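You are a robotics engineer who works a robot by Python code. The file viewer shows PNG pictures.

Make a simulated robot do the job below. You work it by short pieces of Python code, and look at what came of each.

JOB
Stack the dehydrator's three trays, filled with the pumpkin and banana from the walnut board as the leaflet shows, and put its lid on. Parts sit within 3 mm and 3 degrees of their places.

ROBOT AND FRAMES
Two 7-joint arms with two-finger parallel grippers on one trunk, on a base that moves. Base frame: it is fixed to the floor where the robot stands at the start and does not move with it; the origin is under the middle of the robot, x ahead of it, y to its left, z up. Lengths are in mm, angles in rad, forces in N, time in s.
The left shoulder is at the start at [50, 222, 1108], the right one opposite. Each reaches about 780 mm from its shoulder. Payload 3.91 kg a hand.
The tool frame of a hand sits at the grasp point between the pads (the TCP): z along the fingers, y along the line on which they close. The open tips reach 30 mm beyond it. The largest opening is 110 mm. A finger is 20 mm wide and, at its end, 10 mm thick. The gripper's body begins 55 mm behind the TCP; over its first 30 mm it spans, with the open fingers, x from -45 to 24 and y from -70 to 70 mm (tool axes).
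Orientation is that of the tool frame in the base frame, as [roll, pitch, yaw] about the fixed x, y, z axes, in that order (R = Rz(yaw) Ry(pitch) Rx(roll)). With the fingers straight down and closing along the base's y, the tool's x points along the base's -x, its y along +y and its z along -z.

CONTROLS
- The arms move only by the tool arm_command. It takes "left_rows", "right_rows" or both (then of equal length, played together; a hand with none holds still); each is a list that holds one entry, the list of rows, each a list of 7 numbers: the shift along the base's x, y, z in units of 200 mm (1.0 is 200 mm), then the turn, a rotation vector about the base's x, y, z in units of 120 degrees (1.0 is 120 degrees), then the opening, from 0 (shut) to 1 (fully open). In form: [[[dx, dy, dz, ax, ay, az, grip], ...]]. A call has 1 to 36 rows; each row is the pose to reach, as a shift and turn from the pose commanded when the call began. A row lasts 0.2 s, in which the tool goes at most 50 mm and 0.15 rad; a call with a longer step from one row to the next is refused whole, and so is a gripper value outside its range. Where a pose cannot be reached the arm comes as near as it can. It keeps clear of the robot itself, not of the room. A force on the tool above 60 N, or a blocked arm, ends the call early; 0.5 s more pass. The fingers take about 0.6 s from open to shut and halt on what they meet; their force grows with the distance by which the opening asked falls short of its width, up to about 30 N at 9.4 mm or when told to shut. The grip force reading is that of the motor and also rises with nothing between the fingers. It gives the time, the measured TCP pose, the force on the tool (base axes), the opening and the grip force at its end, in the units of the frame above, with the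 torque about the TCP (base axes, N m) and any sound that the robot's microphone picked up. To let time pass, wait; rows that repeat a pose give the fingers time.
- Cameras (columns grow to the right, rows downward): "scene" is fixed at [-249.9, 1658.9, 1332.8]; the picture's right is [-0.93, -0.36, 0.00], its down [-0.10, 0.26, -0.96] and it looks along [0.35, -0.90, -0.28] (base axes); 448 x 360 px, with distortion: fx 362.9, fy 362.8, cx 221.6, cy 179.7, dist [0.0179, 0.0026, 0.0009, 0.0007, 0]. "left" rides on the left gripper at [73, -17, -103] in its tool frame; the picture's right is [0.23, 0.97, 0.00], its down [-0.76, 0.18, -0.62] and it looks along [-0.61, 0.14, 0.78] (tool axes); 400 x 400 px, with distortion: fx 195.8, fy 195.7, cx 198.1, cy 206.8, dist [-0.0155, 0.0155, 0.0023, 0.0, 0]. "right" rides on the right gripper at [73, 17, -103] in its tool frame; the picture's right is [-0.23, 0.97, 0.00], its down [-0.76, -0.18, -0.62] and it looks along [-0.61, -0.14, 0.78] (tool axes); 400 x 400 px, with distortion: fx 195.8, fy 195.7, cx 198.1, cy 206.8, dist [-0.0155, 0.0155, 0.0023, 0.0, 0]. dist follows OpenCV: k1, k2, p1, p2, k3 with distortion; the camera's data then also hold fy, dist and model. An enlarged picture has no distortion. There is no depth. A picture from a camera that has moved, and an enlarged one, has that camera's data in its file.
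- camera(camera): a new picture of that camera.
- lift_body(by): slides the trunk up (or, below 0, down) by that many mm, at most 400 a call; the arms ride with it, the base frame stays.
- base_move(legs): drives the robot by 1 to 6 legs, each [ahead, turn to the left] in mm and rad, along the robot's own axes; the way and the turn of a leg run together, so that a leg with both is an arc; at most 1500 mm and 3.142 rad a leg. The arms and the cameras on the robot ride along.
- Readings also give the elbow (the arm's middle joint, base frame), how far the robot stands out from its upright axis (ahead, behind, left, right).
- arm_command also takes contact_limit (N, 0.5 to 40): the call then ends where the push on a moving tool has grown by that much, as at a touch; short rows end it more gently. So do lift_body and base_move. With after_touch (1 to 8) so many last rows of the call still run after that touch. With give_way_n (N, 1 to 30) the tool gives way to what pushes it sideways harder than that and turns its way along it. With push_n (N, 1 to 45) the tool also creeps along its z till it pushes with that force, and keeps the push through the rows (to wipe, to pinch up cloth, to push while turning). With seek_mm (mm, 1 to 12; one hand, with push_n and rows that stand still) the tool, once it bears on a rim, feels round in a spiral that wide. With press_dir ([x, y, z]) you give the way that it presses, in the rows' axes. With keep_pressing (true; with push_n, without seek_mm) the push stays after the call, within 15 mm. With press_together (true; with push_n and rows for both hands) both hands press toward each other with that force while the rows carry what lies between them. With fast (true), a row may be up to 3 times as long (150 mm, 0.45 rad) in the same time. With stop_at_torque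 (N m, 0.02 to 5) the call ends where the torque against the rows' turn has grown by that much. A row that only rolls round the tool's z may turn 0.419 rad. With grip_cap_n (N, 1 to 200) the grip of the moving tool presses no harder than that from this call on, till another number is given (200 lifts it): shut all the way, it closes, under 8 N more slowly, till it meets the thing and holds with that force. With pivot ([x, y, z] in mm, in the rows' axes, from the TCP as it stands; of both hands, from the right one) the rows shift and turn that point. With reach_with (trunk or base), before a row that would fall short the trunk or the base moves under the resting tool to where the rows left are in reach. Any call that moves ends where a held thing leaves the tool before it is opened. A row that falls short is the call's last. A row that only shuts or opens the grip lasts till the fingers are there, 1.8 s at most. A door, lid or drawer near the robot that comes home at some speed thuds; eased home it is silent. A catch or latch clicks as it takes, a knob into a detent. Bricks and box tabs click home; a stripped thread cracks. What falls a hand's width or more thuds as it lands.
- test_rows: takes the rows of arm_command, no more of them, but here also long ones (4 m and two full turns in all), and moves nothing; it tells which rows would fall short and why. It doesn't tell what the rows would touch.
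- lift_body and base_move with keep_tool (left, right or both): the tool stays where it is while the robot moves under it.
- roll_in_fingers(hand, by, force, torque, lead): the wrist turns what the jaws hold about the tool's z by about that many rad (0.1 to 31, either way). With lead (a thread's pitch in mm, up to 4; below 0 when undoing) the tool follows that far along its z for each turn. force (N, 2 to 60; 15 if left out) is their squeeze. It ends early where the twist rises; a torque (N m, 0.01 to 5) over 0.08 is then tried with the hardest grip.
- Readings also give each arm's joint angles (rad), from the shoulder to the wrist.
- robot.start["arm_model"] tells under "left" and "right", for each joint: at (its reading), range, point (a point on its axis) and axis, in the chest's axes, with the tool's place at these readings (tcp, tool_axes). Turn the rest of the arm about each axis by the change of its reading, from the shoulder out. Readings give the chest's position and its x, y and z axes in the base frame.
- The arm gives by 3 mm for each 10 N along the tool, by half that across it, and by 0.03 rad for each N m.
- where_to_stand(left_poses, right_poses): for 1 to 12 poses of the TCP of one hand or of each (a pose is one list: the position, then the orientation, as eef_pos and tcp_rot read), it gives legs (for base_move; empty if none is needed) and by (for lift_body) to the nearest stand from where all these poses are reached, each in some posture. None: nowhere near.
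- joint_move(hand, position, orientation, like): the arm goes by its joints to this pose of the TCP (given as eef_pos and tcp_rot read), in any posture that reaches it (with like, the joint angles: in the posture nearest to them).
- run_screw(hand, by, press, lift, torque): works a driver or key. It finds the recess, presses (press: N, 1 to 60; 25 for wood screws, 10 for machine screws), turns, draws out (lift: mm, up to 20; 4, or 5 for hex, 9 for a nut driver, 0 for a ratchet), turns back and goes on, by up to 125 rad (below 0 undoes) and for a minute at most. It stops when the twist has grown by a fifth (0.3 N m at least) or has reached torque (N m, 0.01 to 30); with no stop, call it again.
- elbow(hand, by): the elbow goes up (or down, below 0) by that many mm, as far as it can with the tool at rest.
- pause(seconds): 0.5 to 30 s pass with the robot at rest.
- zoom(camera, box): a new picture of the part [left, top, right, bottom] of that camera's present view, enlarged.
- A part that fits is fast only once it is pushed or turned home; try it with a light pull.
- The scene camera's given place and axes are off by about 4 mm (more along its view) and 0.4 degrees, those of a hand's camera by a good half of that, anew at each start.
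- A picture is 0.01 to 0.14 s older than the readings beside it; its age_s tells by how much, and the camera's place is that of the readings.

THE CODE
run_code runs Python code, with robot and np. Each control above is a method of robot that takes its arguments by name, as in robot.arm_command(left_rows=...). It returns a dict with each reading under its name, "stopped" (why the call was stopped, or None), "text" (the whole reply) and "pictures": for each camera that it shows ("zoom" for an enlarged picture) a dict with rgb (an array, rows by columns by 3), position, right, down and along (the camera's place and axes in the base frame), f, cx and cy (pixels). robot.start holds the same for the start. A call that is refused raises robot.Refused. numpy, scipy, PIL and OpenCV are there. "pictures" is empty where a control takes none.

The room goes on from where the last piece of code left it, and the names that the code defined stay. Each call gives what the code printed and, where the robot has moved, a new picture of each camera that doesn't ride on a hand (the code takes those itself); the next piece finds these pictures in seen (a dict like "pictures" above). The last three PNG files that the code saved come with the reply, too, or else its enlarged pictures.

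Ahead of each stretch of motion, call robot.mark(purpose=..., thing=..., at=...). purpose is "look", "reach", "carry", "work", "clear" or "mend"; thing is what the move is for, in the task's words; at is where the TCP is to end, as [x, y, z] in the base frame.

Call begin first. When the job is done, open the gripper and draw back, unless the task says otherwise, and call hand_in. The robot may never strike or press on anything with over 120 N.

Request:
begin()

```text
The code runs in /workdir/runs/start0.
t: 0.0
left_eef_pos: [224.0, 258.0, 1156.9]
left_tcp_rot: [-3.141, 0.0, 3.141]
left_ft_force: [0.5, 0.1, 0.2]
left_moment: [0.01, 0.02, -0.02]
left_opening: 110.1
left_finger_force: 0.1
left_joint angles: [0.283, 2.243, 0.473, 2.215, -0.578, 1.684, -2.365]
left_elbow: [12.4, 451.1, 1295.8]
right_eef_pos: [340.2, 41.1, 1129.3]
right_tcp_rot: [3.141, -0.001, 3.142]
right_ft_force: [0.0, -0.3, -0.4]
right_moment: [0.0, -0.03, 0.01]
right_opening: 110.0
right_finger_force: 0.0
right_joint angles: [2.061, 0.122, -1.405, 1.564, -1.075, 1.777, -1.607]
right_elbow: [308.2, -238.2, 1250.2]
trunk travel left (down, up): [-350.0, 132.0]
robot x, y, heading: [-3.0, -3.8, 0.003]
stands out: [389.0, 293.0, 523.0, 295.0]
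chest position: [0.3, 1.0, 1108.0]
chest axes: [[1.0, 0.0, 0.0], [0.0, 1.0, 0.0], [0.0, 0.0, 1.0]]
at 0 s; pictures: scene
```

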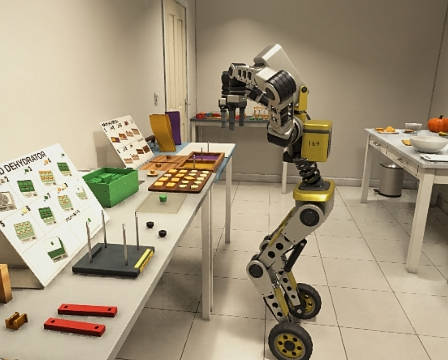

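```python
from PIL import Image
import cv2
def save(p,name,scale=1):
    im=Image.fromarray(p['rgb'])
    if scale!=1: im=im.resize((int(im.width*scale),int(im.height*scale)),Image.LANCZOS)
    im.save(name)
print(robot.start.keys())
l=robot.camera(camera='left'); r=robot.camera(camera='right')
print(l['text'])
print({k:v for k,v in l['pictures']['left'].items() if k!='rgb'})
save(l['pictures']['left'],'l.png',2); save(r['pictures']['right'],'r.png',2)
z=robot.zoom(camera='scene',box=[80,100,240,230]); print(z['pictures']['zoom']['rgb'].shape)
save(z['pictures']['zoom'],'z.png')
print({k:v for k,v in z['pictures']['zoom'].items() if k!='rgb'})
```

```text
dict_keys(['stopped', 'text', 't', 'left_eef_pos', 'left_tcp_rot', 'left_ft_force', 'left_moment', 'left_opening', 'left_finger_force', 'left_joint angles', 'left_elbow', 'right_eef_pos', 'right_tcp_rot', 'right_ft_force', 'right_moment', 'right_opening', 'right_finger_force', 'right_joint angles', 'right_elbow', 'trunk travel left (down, up)', 'robot x, y, heading', 'stands out', 'chest position', 'chest axes', 'pictures', 'arm_model'])
taken
{'position': array([ 149.8,  241.2, 1259.8]), 'right': array([-0.2265,  0.974 ,  0.0012]), 'down': array([0.7627, 0.1766, 0.6222]), 'along': array([ 0.6058,  0.1419, -0.7829]), 'f': 195.8, 'cx': 198.1, 'cy': 206.8, 'fy': 195.7, 'dist': array([-0.0155,  0.0155,  0.0023,  0.    ,  0.    ]), 'model': 'radial', 'age_s': 0.043}
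(358, 448, 3)
{'position': array([-249.9, 1658.9, 1332.8]), 'right': array([-0.9329, -0.3602,  0.    ]), 'down': array([-0.1016,  0.2631, -0.9594]), 'along': array([ 0.3455, -0.895 , -0.2821]), 'f': 1000.6, 'cx': 393.4, 'cy': 219.7, 'age_s': 0.037}
at 0 s; pictures: l.png, r.png, z.png
```

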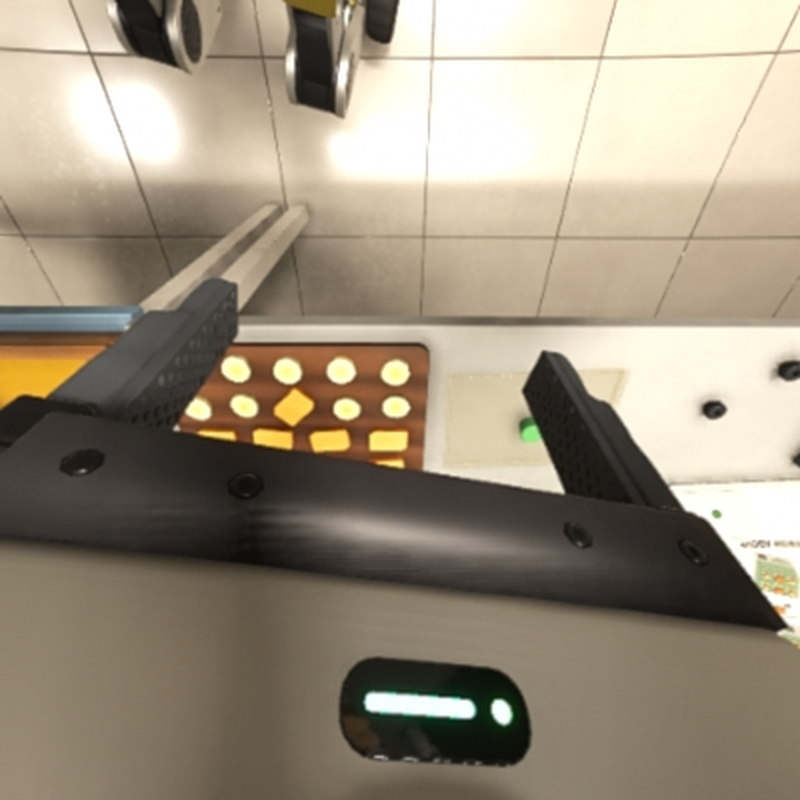

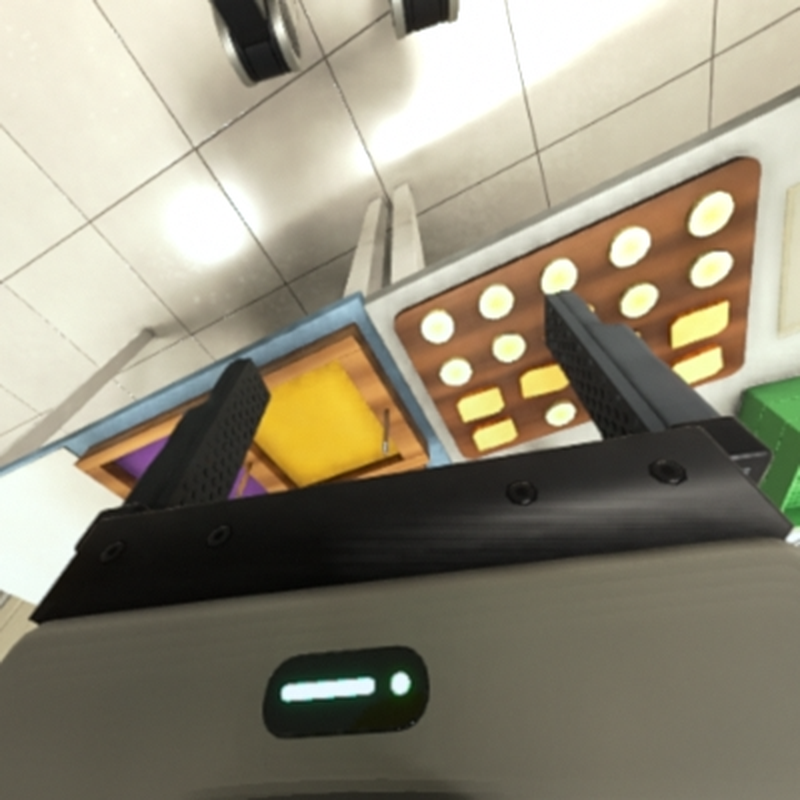

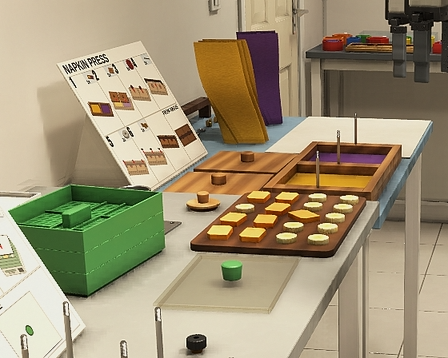

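```python
def zoom(cam,box,name,scale=2):
    z=robot.zoom(camera=cam,box=box)['pictures']['zoom']; save(z,name,scale); return z
z1=zoom('scene',[0,135,112,295],'a.png',2.5)
z2=zoom('scene',[0,140,75,215],'b.png',2.5)
z3=zoom('scene',[60,195,185,295],'c.png',2.5)
```

```text
at 0 s; pictures: a.png, b.png, c.png
```

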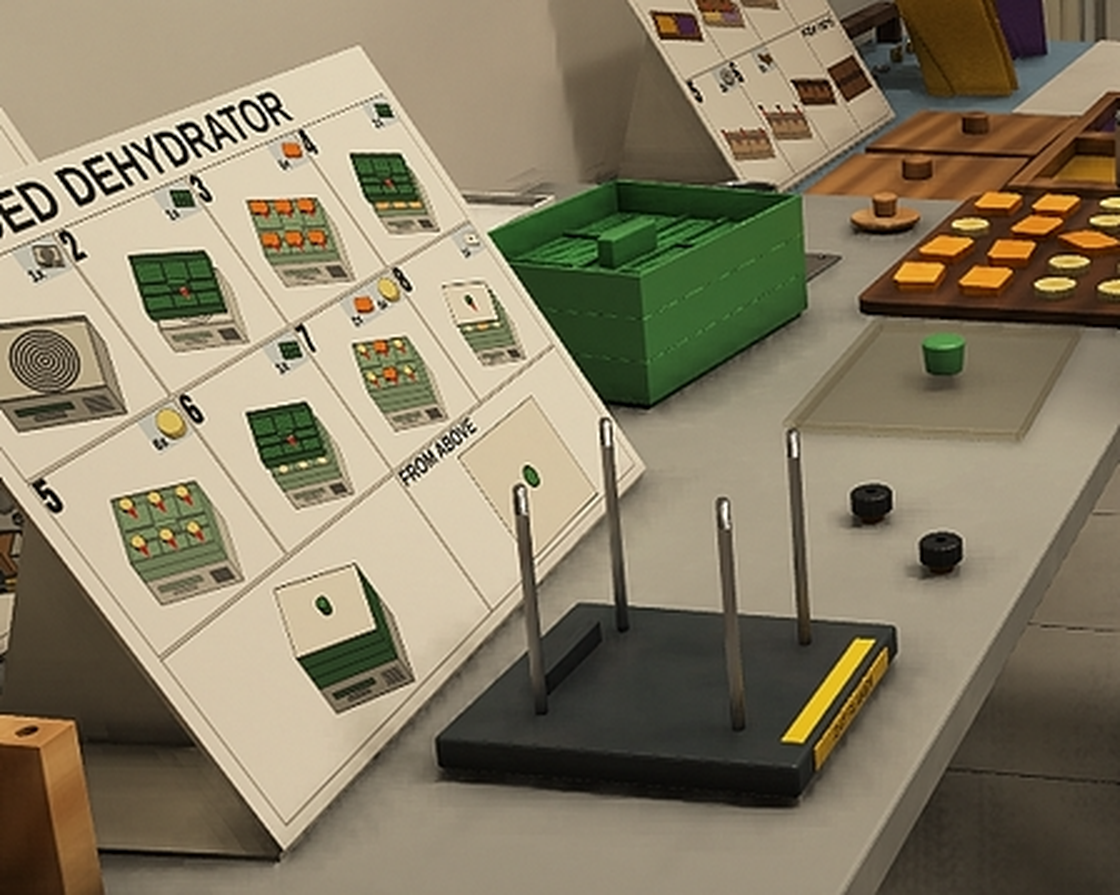

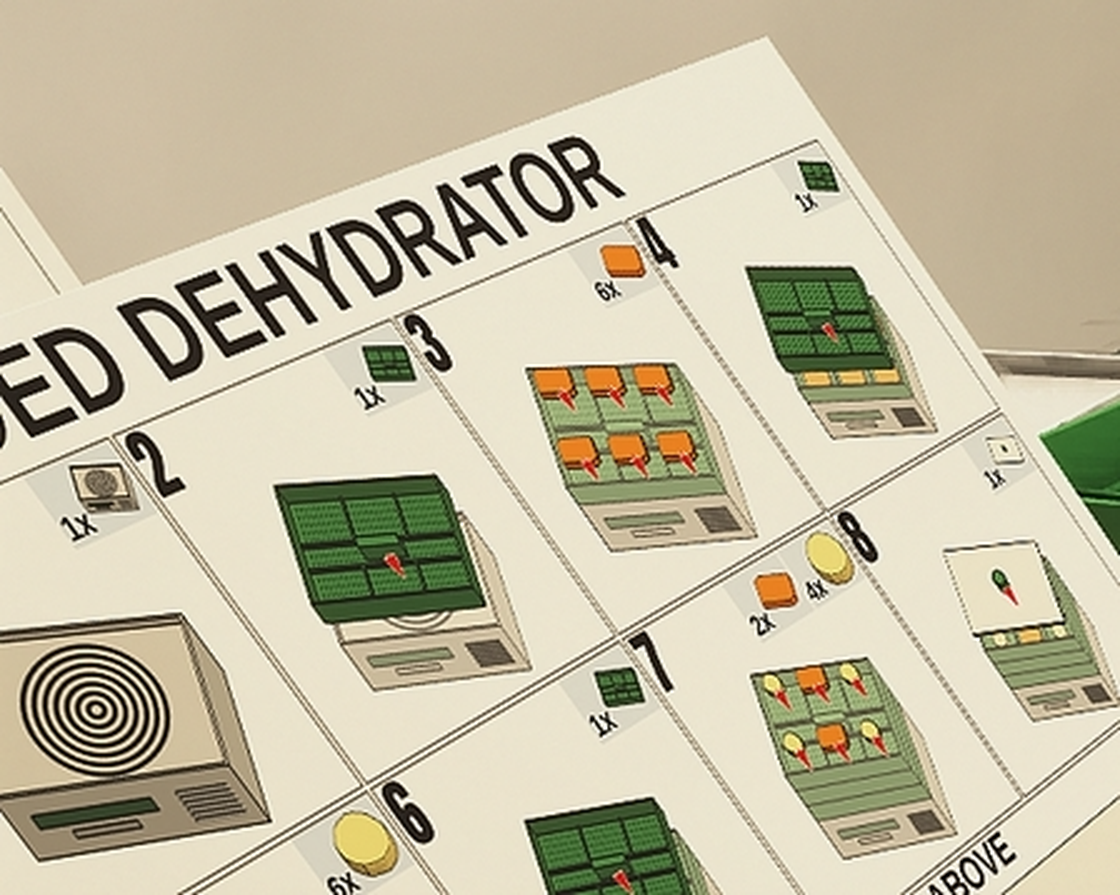

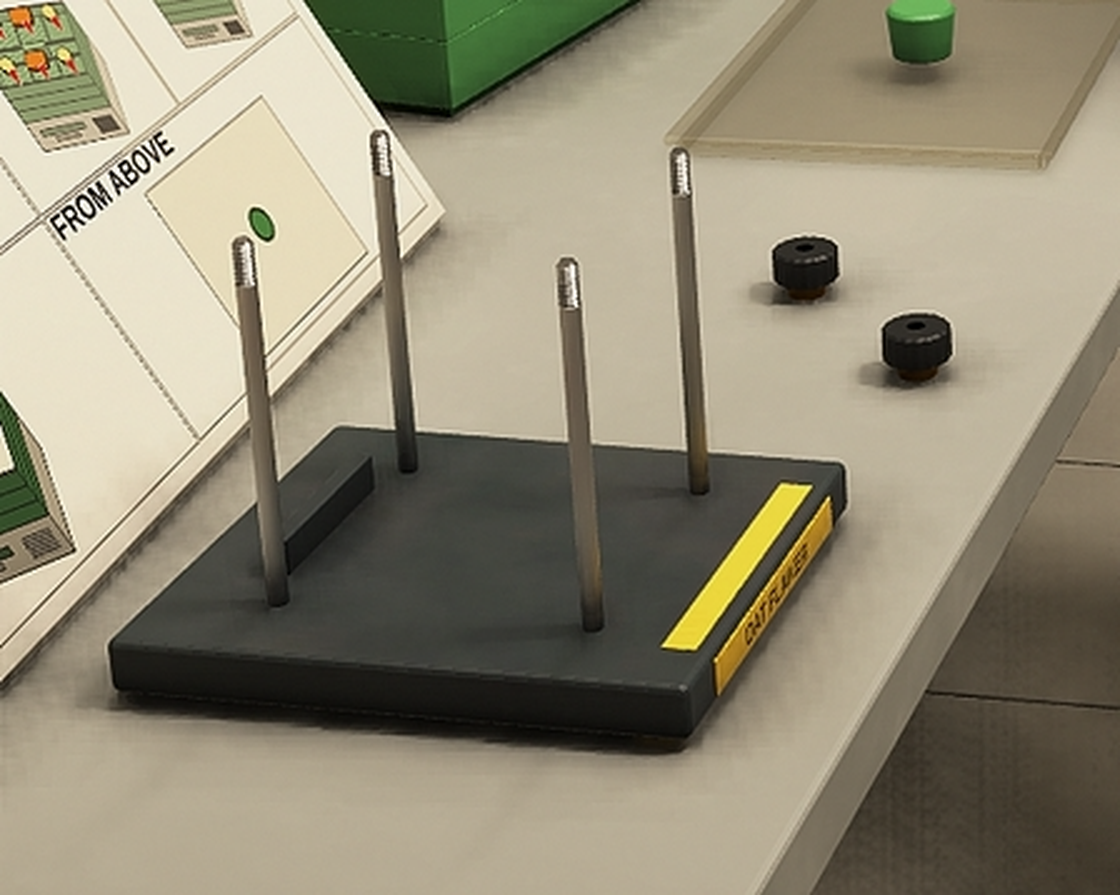

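```python
z1=zoom('scene',[60,150,160,220],'a.png',2.5)
z2=zoom('scene',[25,155,85,215],'b.png',2.5)
z3=zoom('scene',[0,195,75,270],'c.png',2.5)
```

```text
at 0 s; pictures: a.png, b.png, c.png
```

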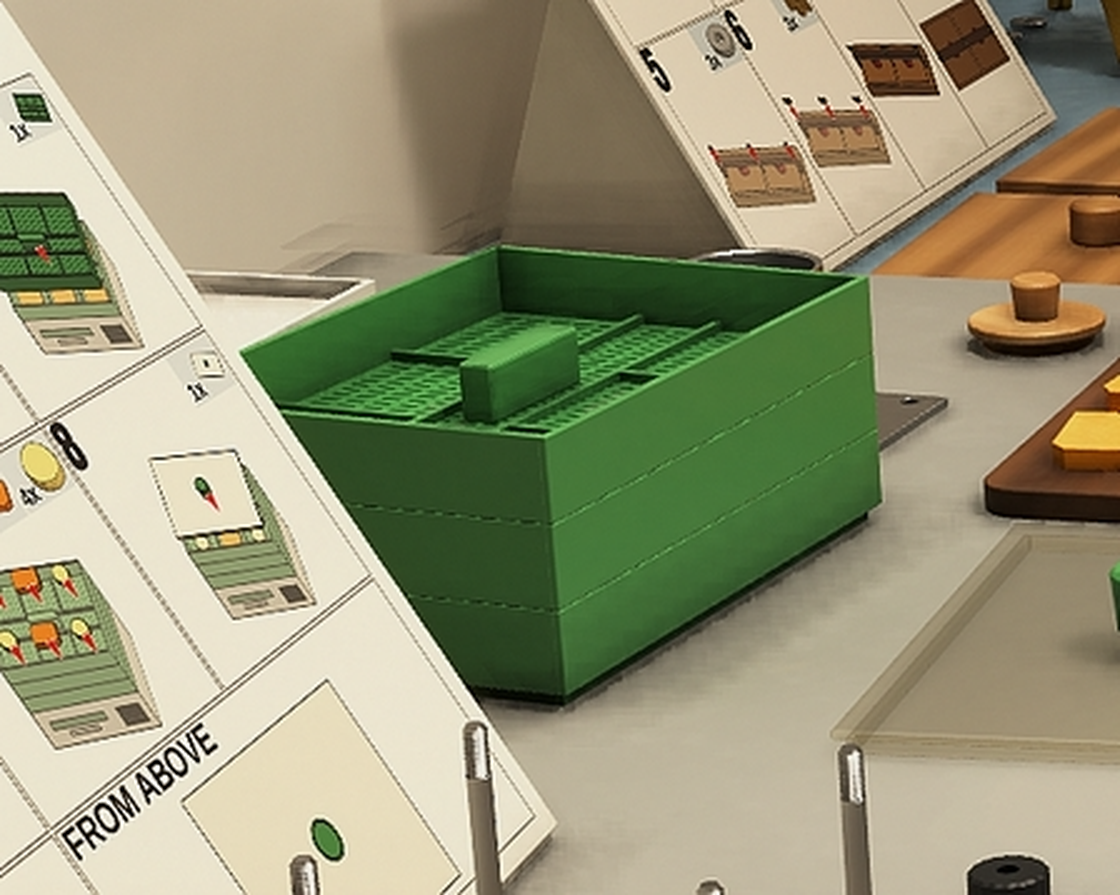

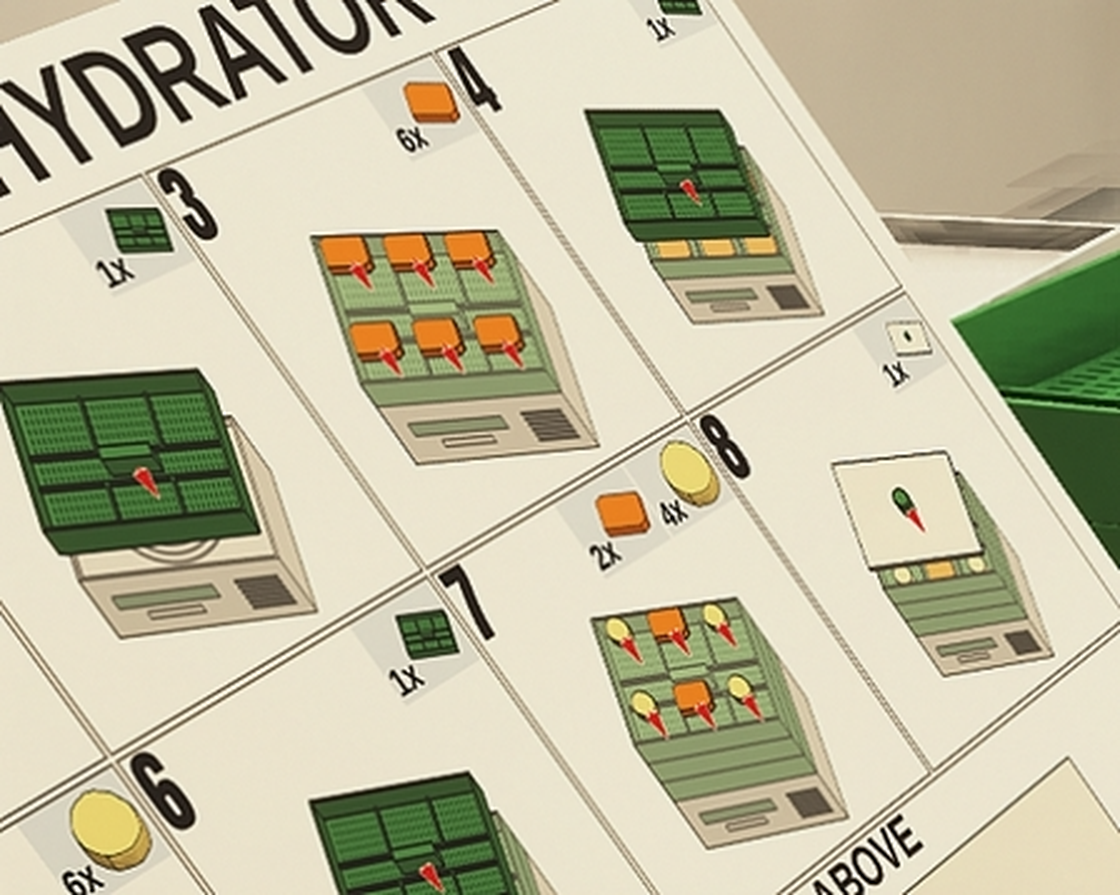

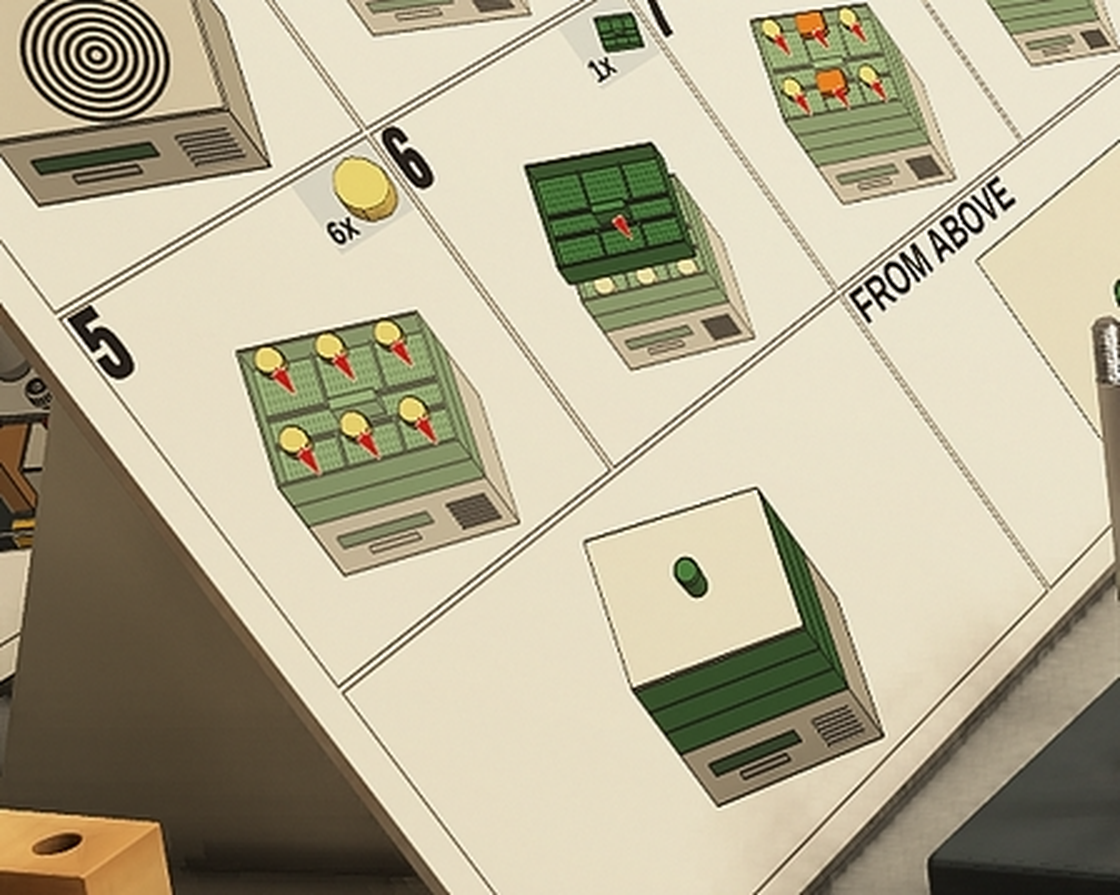

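```python
from scipy.spatial.transform import Rotation as Rot
def ray(p,u,v):
    if 'dist' in p and p.get('dist') is not None:
        K=np.array([[p['f'],0,p['cx']],[0,p.get('fy',p['f']),p['cy']],[0,0,1]])
        x,y=cv2.undistortPoints(np.array([[[u,v]]],float),K,np.array(p['dist'],float))[0,0]
    else:
        x,y=(u-p['cx'])/p['f'],(v-p['cy'])/p.get('fy',p['f'])
    d=x*np.array(p['right'])+y*np.array(p['down'])+np.array(p['along'])
    return np.array(p['position'],float),d/np.linalg.norm(d)
def onz(p,u,v,z):
    o,d=ray(p,u,v); return o+d*(z-o[2])/d[2]
def proj(p,X):
    X=np.atleast_2d(np.array(X,float))-p['position']
    c=np.stack([X@p['right'],X@p['down'],X@p['along']],1)
    x=c[:,0]/c[:,2];y=c[:,1]/c[:,2]
    if p.get('dist') is not None:
        k1,k2,p1,p2,k3=p['dist'];r2=x*x+y*y;s=1+k1*r2+k2*r2*r2+k3*r2**3
        x,y=x*s+2*p1*x*y+p2*(r2+2*x*x),y*s+p1*(r2+2*y*y)+2*p2*x*y
    return np.stack([p['f']*x+p['cx'],p.get('fy',p['f'])*y+p['cy']],1)
def tri(obs):
    A=np.zeros((3,3));b=np.zeros(3);R=[]
    for p,u,v in obs:
        o,d=ray(p,u,v);M=np.eye(3)-np.outer(d,d);A+=M;b+=M@o;R.append((o,M))
    X=np.linalg.solve(A,b)
    return X,[round(float(np.linalg.norm(M@(X-o))),1) for o,M in R]
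np.set_printoptions(precision=2,suppress=True)
L0=l['pictures']['left'];R0=r['pictures']['right']
zs=zoom('scene',[140,160,220,220],'a.png',2.5)
zl=zoom('left',[80,150,240,250],'b.png',2.5)
zr=zoom('right',[190,60,400,250],'c.png',2.5)
for z in (zs,zl,zr): print(z['rgb'].shape,z['f'],z['cx'],z['cy'])
print(robot.start['arm_model'])
```

```text
(358, 448, 3) 2033.0 456.9 121.5
(400, 400, 3) 487.3 295.4 217.5
(400, 400, 3) 373.3 15.5 300.0
{'left': {'at': [0.28257, 2.24222, 0.47351, 2.21482, -0.57701, 1.68477, -2.36405], 'range': [[-1.15192, 2.96706], [-0.40143, 2.56563], [-2.56563, 2.56563], [0.03491, 2.51327], [-2.86234, 2.86234], [-2.00713, 2.00713], [-3.00197, 3.00197]], 'point': [[50.0, 157.8, 0.0], [50.0, 222.2, 0.0], [34.5, 292.1, 53.3], [13.5, 449.6, 189.6], [85.0, 394.5, 216.8], [223.7, 258.0, 239.1], [223.7, 258.0, 184.1]], 'axis': [[0.0, -1.0, 0.0], [0.9604, 0.0, 0.2788], [0.1734, -0.7829, -0.5974], [0.6322, 0.5536, -0.5421], [-0.708, 0.6969, -0.1139], [0.7015, 0.7127, -0.0001], [0.0, 0.0002, 1.0]], 'slides': [False, False, False, False, False, False, False], 'tcp': [223.7, 257.9, 49.1], 'tool_axes': [[-1.0, 0.0, 0.0], [0.0, 1.0, -0.0002], [0.0, -0.0002, -1.0]]}, 'right': {'at': [2.06088, 0.1227, -1.40586, 1.56294, -1.07495, 1.77709, -1.60727], 'range': [[-1.15192, 2.96706], [-0.40143, 2.56563], [-2.56563, 2.56563], [0.03491, 2.51327], [-2.86234, 2.86234], [-2.00713, 2.00713], [-3.00197, 3.00197]], 'point': [[50.0, -157.8, 0.0], [50.0, -222.2, 0.0], [128.2, -233.2, 41.7], [311.2, -239.1, 143.1], [332.0, -151.5, 171.3], [339.1, 40.0, 211.5], [339.1, 40.0, 156.5]], 'axis': [[0.0, -1.0, 0.0], [0.4707, 0.0, -0.8823], [0.8757, -0.1223, 0.4671], [-0.482, -0.163, 0.8609], [0.036, 0.978, 0.2054], [-0.9993, 0.0368, 0.0], [0.0, 0.0005, -1.0]], 'slides': [False, False, False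, False, False, False, False], 'tcp': [339.1, 40.1, 21.5], 'tool_axes': [[-1.0, 0.0003, 0.0], [0.0003, 1.0, 0.0005], [0.0, 0.0005, -1.0]]}}
at 0 s; pictures: a.png, b.png, c.png
```

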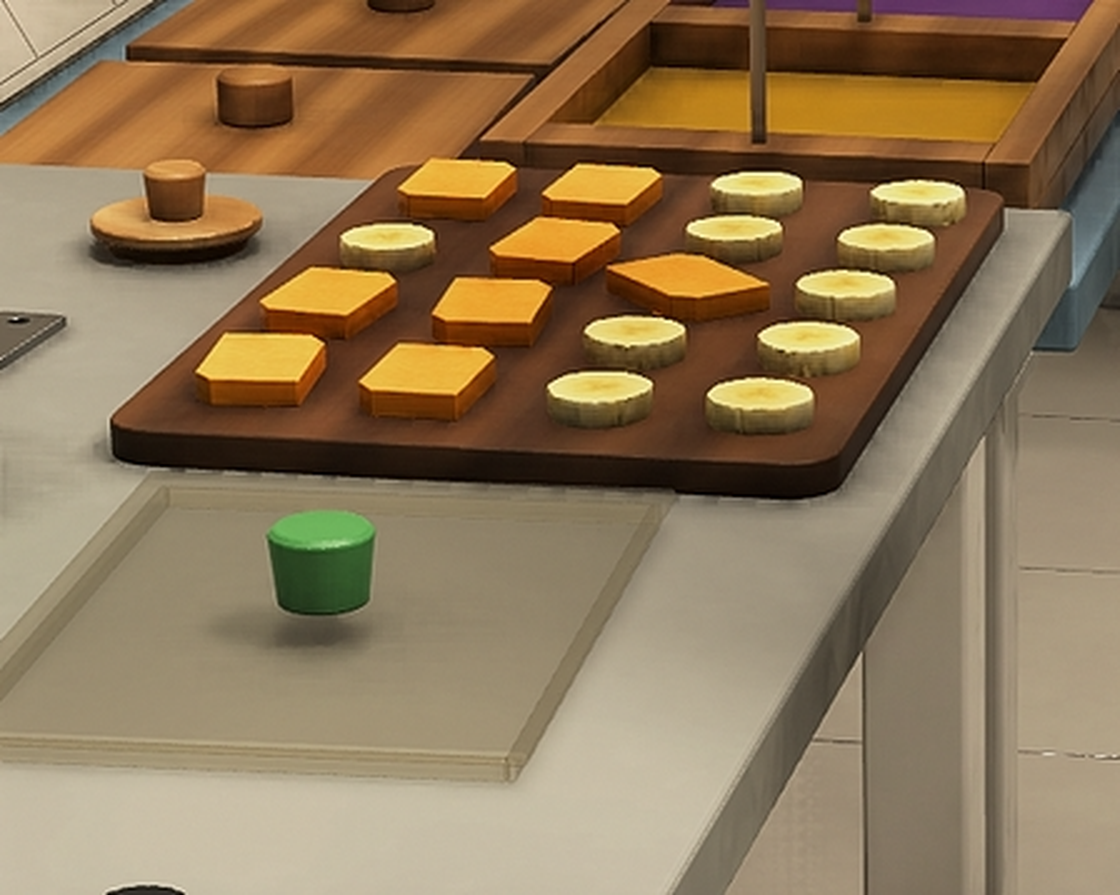

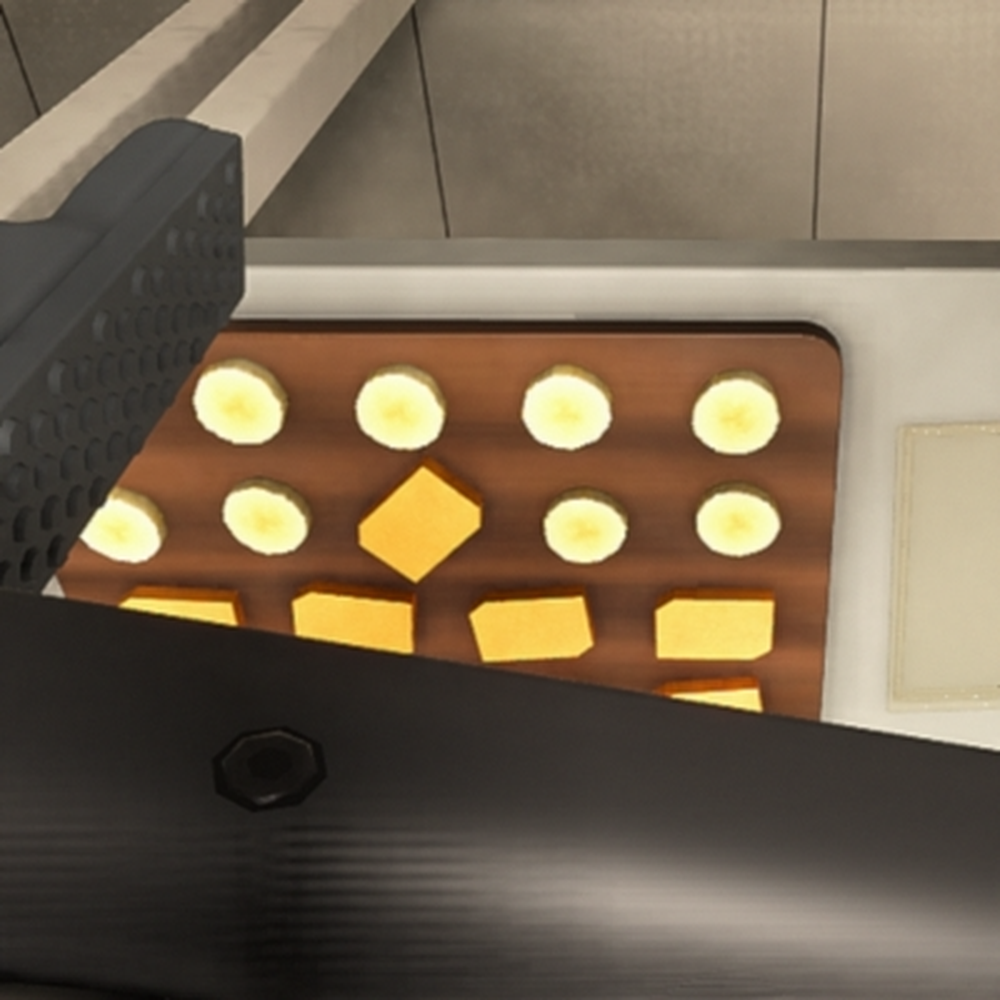

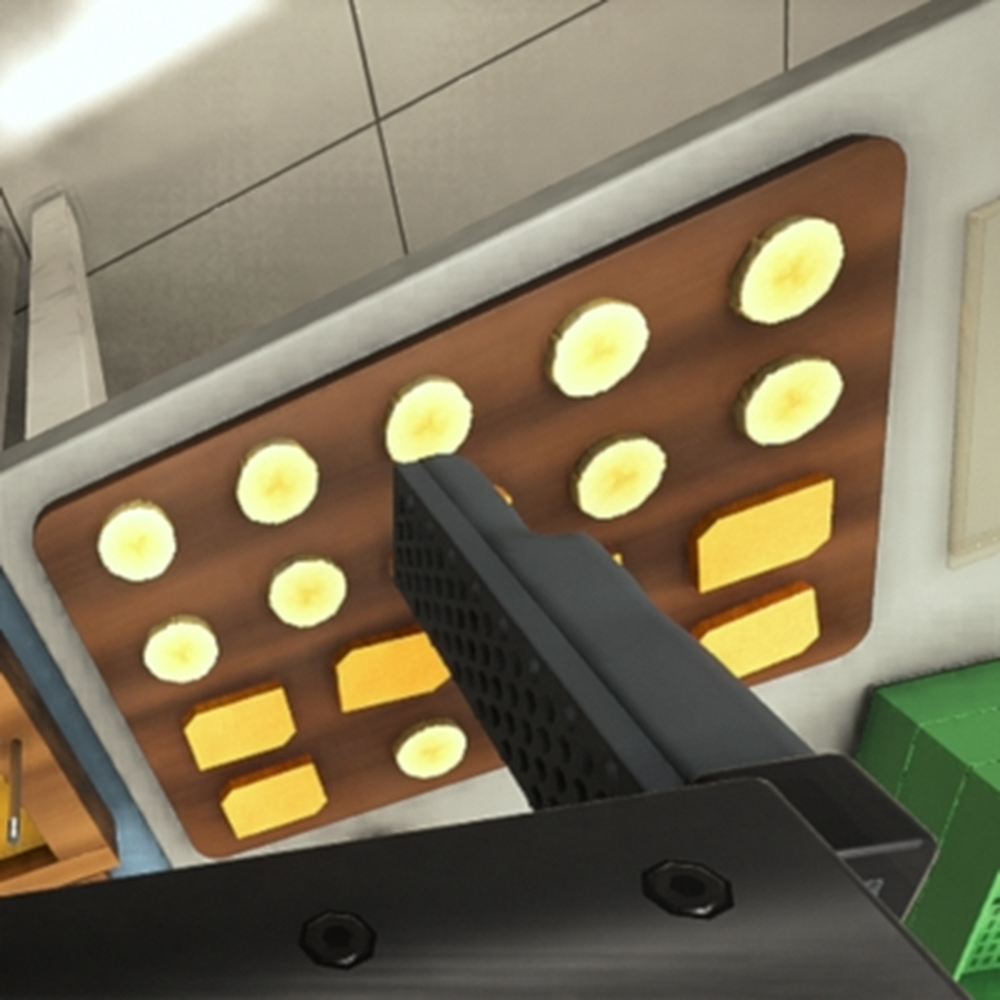

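```python
s=2.5
def P(z,u,v,s=2.5): return (z,(u+0.5)/s-0.5,(v+0.5)/s-0.5)
pairs={'b00':[(760,391),(736,416),(790,271)],'b01':[(808,334),(567,410),(600,348)],'b02':[(845,281),(400,411),(430,420)],'b03':[(886,236),(239,405),(278,483)],
'b10':[(600,384),(738,523),(792,402)],'b11':[(635,329),(585,530),(621,478)],'b13':[(734,226),(266,520),(308,593)]}
for k,(a,b,c) in pairs.items():
    print(k,tri([P(zs,*a),P(zl,*b),P(zr,*c)]),tri([P(zl,*b),P(zr,*c)]))
zt=zoom('scene',[60,150,160,220],'a.png',2.5)
```

```text
b00 (array([398.28, 300.57, 862.96]), [3.0, 3.5, 2.1]) (array([393.71, 297.48, 869.06]), [1.6, 1.6])
b01 (array([410.73, 237.43, 862.51]), [3.3, 4.1, 2.5]) (array([405.04, 234.91, 870.27]), [1.9, 1.9])
b02 (array([425.12, 175.64, 862.23]), [3.8, 4.3, 3.1]) (array([417.59, 174.02, 872.52]), [1.4, 1.4])
b03 (array([437.43, 115.2 , 860.96]), [3.3, 4.5, 2.8]) (array([429.79, 115.23, 871.37]), [1.9, 1.9])
b10 (array([448.12, 312.84, 863.36]), [2.3, 3.2, 2.1]) (array([443.17, 309.71, 869.38]), [1.7, 1.7])
b11 (array([466.1 , 252.61, 862.68]), [2.3, 3.5, 2.4]) (array([459.73, 249.9 , 870.52]), [1.6, 1.6])
b13 (array([491.64, 124.53, 861.44]), [2.6, 4.1, 2.6]) (array([483.23, 124.4 , 871.23]), [1.8, 1.8])
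at 0 s; pictures: a.png
```

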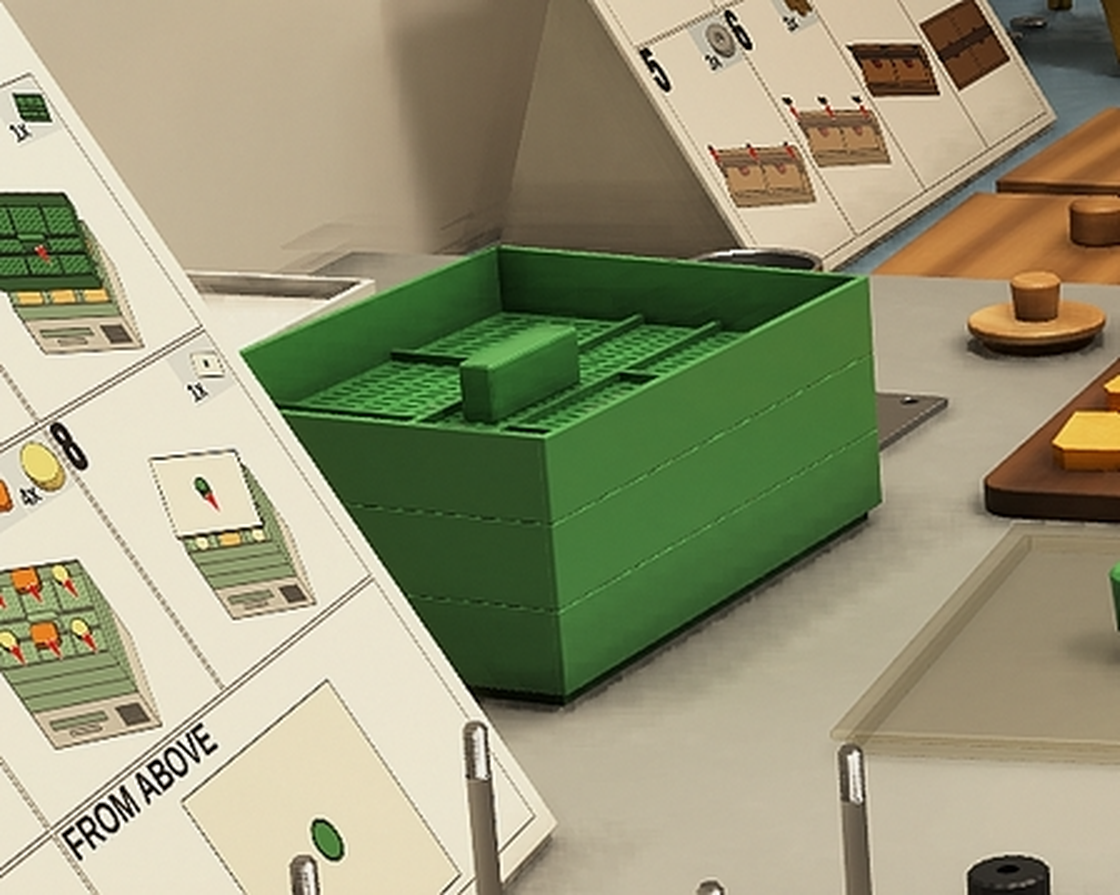

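```python
def Z(z,u,v,h,s=2.5): return onz(*P(z,u,v,s),h)
T=840
for n,(u,v) in {'bot near':(562,706),'bot far':(868,516),'lid1':(833,738),'lid2':(1025,536),'leaflet corner':(553,835)}.items(): print(n,Z(zt,u,v,T))
for h in (935,945,955):
    c=[Z(zt,u,v,h) for u,v in [(547,436),(867,278),(499,246),(240,354)]]
    print(h,np.array(c),[np.linalg.norm(c[i]-c[(i+1)%4]) for i in range(4)], Z(zt,522,345,h))
for h in (880,900,920): print('base corner',h,Z(zt,374,280,h),Z(zt,190,272,h),Z(zt,280,337,h))
print('board',[Z(zs,u,v,T) for u,v in [(110,463),(835,500)]])
print('lid',[Z(zs,u,v,T+8) for u,v in [(150,478),(678,492),(517,765)]],Z(zs,321,530,T+35))
print('table edge',Z(zs,1065,212,T),Z(zs,680,885,T))
print('table edge L',Z(zl,300,262,T),Z(zl,990,268,T))
sc=robot.camera(camera='scene')['pictures']['scene']
for u,v in [(0,163),(60,144)]: 
    print('leaflet top',[onz(sc,u,v,h) for h in (1050,1100,1150)])
print('leaflet bottom',Z(z1,0,0,T))
za=zoom('scene',[0,135,112,295],'a.png',2.5)
print(Z(za,283,850,T),Z(za,645,470,T),[Z(za,360,45,h) for h in (1050,1100,1150)])
zb=zoom('scene',[60,160,110,200],'b.png',2.5)
zc=zoom('right',[300,150,400,290],'c.png',2.5)
```

```text
bot near [611.88 602.88 840.  ]
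bot far [632.24 389.73 840.  ]
lid1 [509.19 595.12 840.  ]
lid2 [562.53 389.01 840.  ]
leaflet corner [542.89 697.22 840.  ]
935 [[610.09 600.13 935.  ]
 [627.31 386.88 935.  ]
 [789.75 397.06 935.  ]
 [775.46 557.3  935.  ]] [np.float64(213.9421969941645), np.float64(162.75862664448573), np.float64(160.87310512386088), np.float64(170.82720525066034)] [689.44 511.45 935.  ]
945 [[588.47 626.74 945.  ]
 [605.25 418.85 945.  ]
 [763.61 428.78 945.  ]
 [749.69 584.99 945.  ]] [np.float64(208.5640623286501), np.float64(158.66715790028042), np.float64(156.82903511069168), np.float64(166.53290647613372)] [665.83 540.3  945.  ]
955 [[566.85 653.36 955.  ]
 [583.2  450.83 955.  ]
 [737.48 460.5  955.  ]
 [723.91 612.68 955.  ]] [np.float64(203.1859276631355), np.float64(154.57568915607519), np.float64(152.78496509752267), np.float64(162.2386077016073)] [642.22 569.14 955.  ]
base corner 880 [945.56 290.68 880.  ] [1029.51  308.53  880.  ] [919.88 378.67 880.  ]
base corner 900 [892.75 351.11 900.  ] [973.   368.18 900.  ] [868.21 435.21 900.  ]
base corner 920 [839.95 411.55 920.  ] [916.49 427.82 920.  ] [816.54 491.76 920.  ]
board [array([590.24, 373.93, 840.  ]), array([365.13, 325.65, 840.  ])]
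lid [array([557.4 , 402.99, 848.  ]), array([402.27, 357.41, 848.  ]), array([342.85, 572.71, 848.  ])] [443.67 495.5  875.  ]
table edge [423.58  -6.35 840.  ] [277.12 611.93 840.  ]
table edge L [380.88 127.95 840.  ] [325.23 378.56 840.  ]
leaflet top [array([ 839.82,  840.52, 1050.  ]), array([ 647.16,  985.21, 1100.  ]), array([ 454.49, 1129.9 , 1150.  ])]
leaflet top [array([ 909.3,  513.1, 1050. ]), array([ 704.35,  715.68, 1100.  ]), array([ 499.4 ,  918.26, 1150.  ])]
leaflet bottom [1739.01 -305.4   840.  ]
[ 422.16 1097.11  840.  ] [546.57 691.38 840.  ] [array([ 933.58,  496.1 , 1050.  ]), array([ 724.34,  701.69, 1100.  ]), array([ 515.09,  907.27, 1150.  ])]
at 0 s; pictures: a.png, b.png, c.png
```

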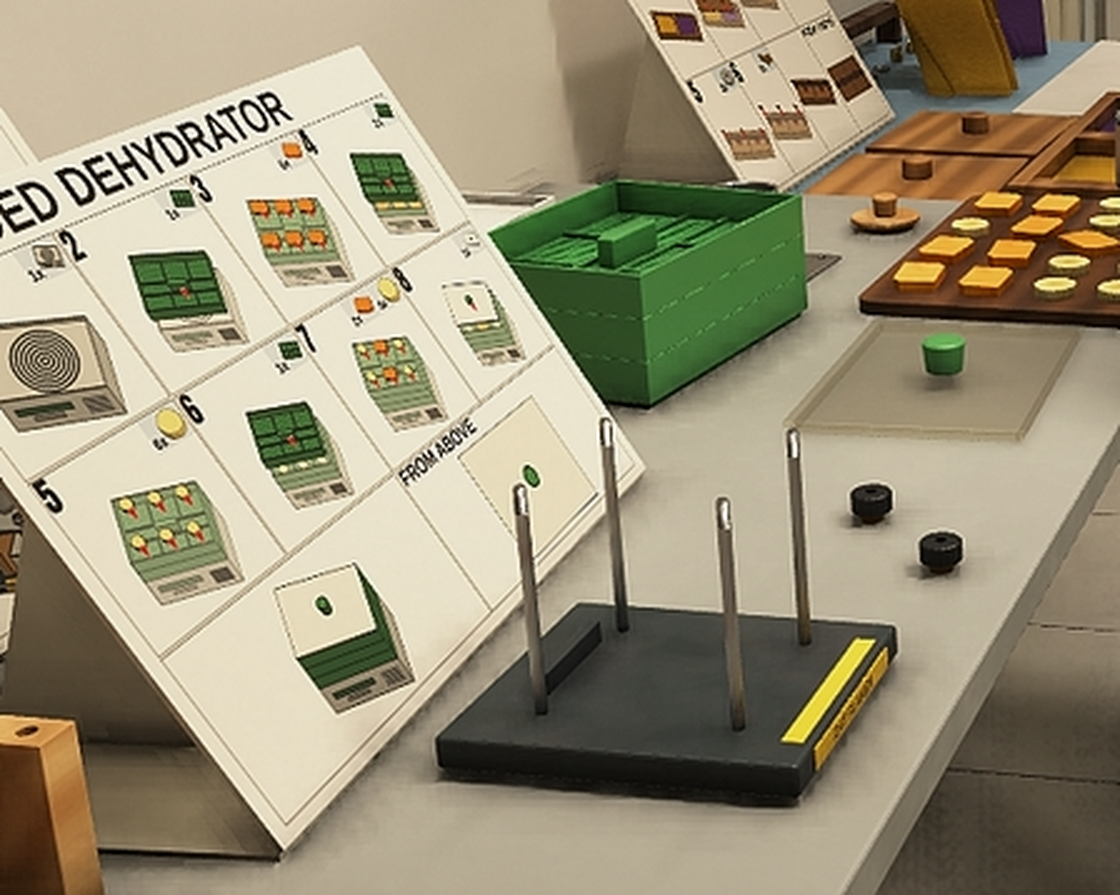

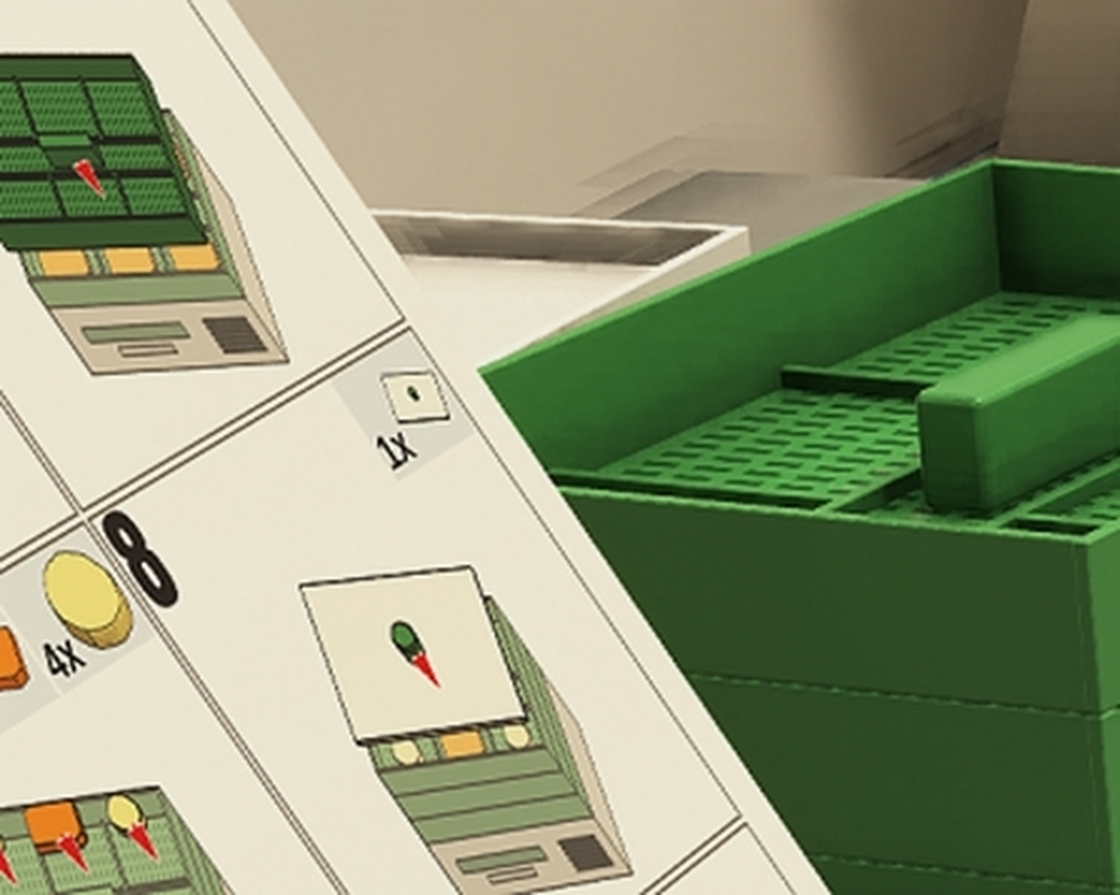

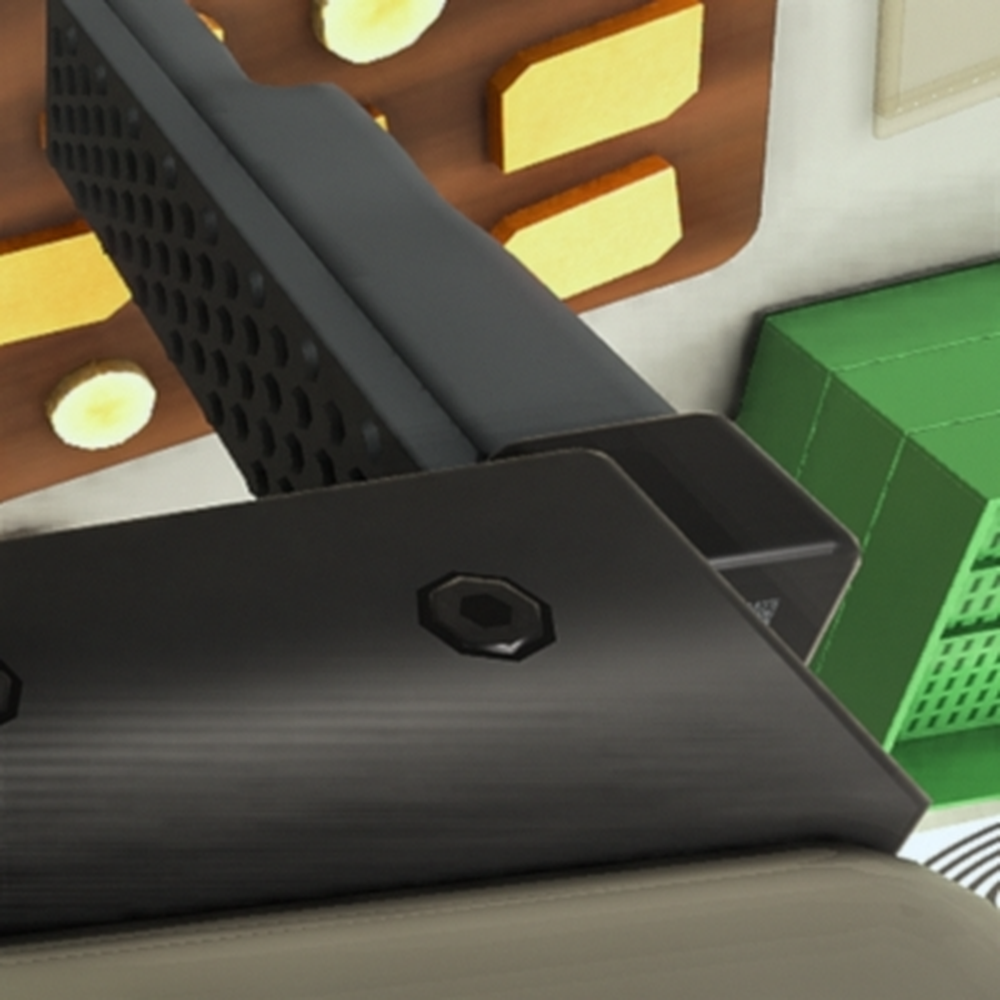

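```python
zr1=zoom('scene',[190,40,370,200],'a.png',2.2)
zr2=zoom('scene',[170,160,370,360],'b.png',2.2)
for h in (880,890,900): print(h,Z(zc,900,852,h),Z(zc,999,838,h),Z(zc,930,808,h),Z(zc,995,797,h))
print(tri([P(zc,988,500),P(zt,867,278)]))
for pos in ([950,470,940],[900,470,940],[850,470,940]):
    try:
        w=robot.where_to_stand(left_poses=[pos+[np.pi,0,np.pi]])
        print(pos,w['text'])
    except Exception as e: print(e)
```

```text
880 [912.83 519.95 880.  ] [911.05 557.45 880.  ] [880.55 520.43 880.  ] [878.24 543.83 880.  ]
890 [894.47 506.84 890.  ] [892.74 543.27 890.  ] [863.09 507.3  890.  ] [860.85 530.04 890.  ]
900 [876.1  493.73 900.  ] [874.42 529.1  900.  ] [845.64 494.18 900.  ] [843.47 516.25 900.  ]
(array([617.52, 401.5 , 939.93]), [0.5, 0.5])
[950, 470, 940] legs: None
by: None
[900, 470, 940] legs: None
by: None
[850, 470, 940] legs: [[0.0, 0.983], [270.4, 0.0], [0.0, -2.03]]
by: 0.0
at 0 s; pictures: scene, a.png, b.png
```

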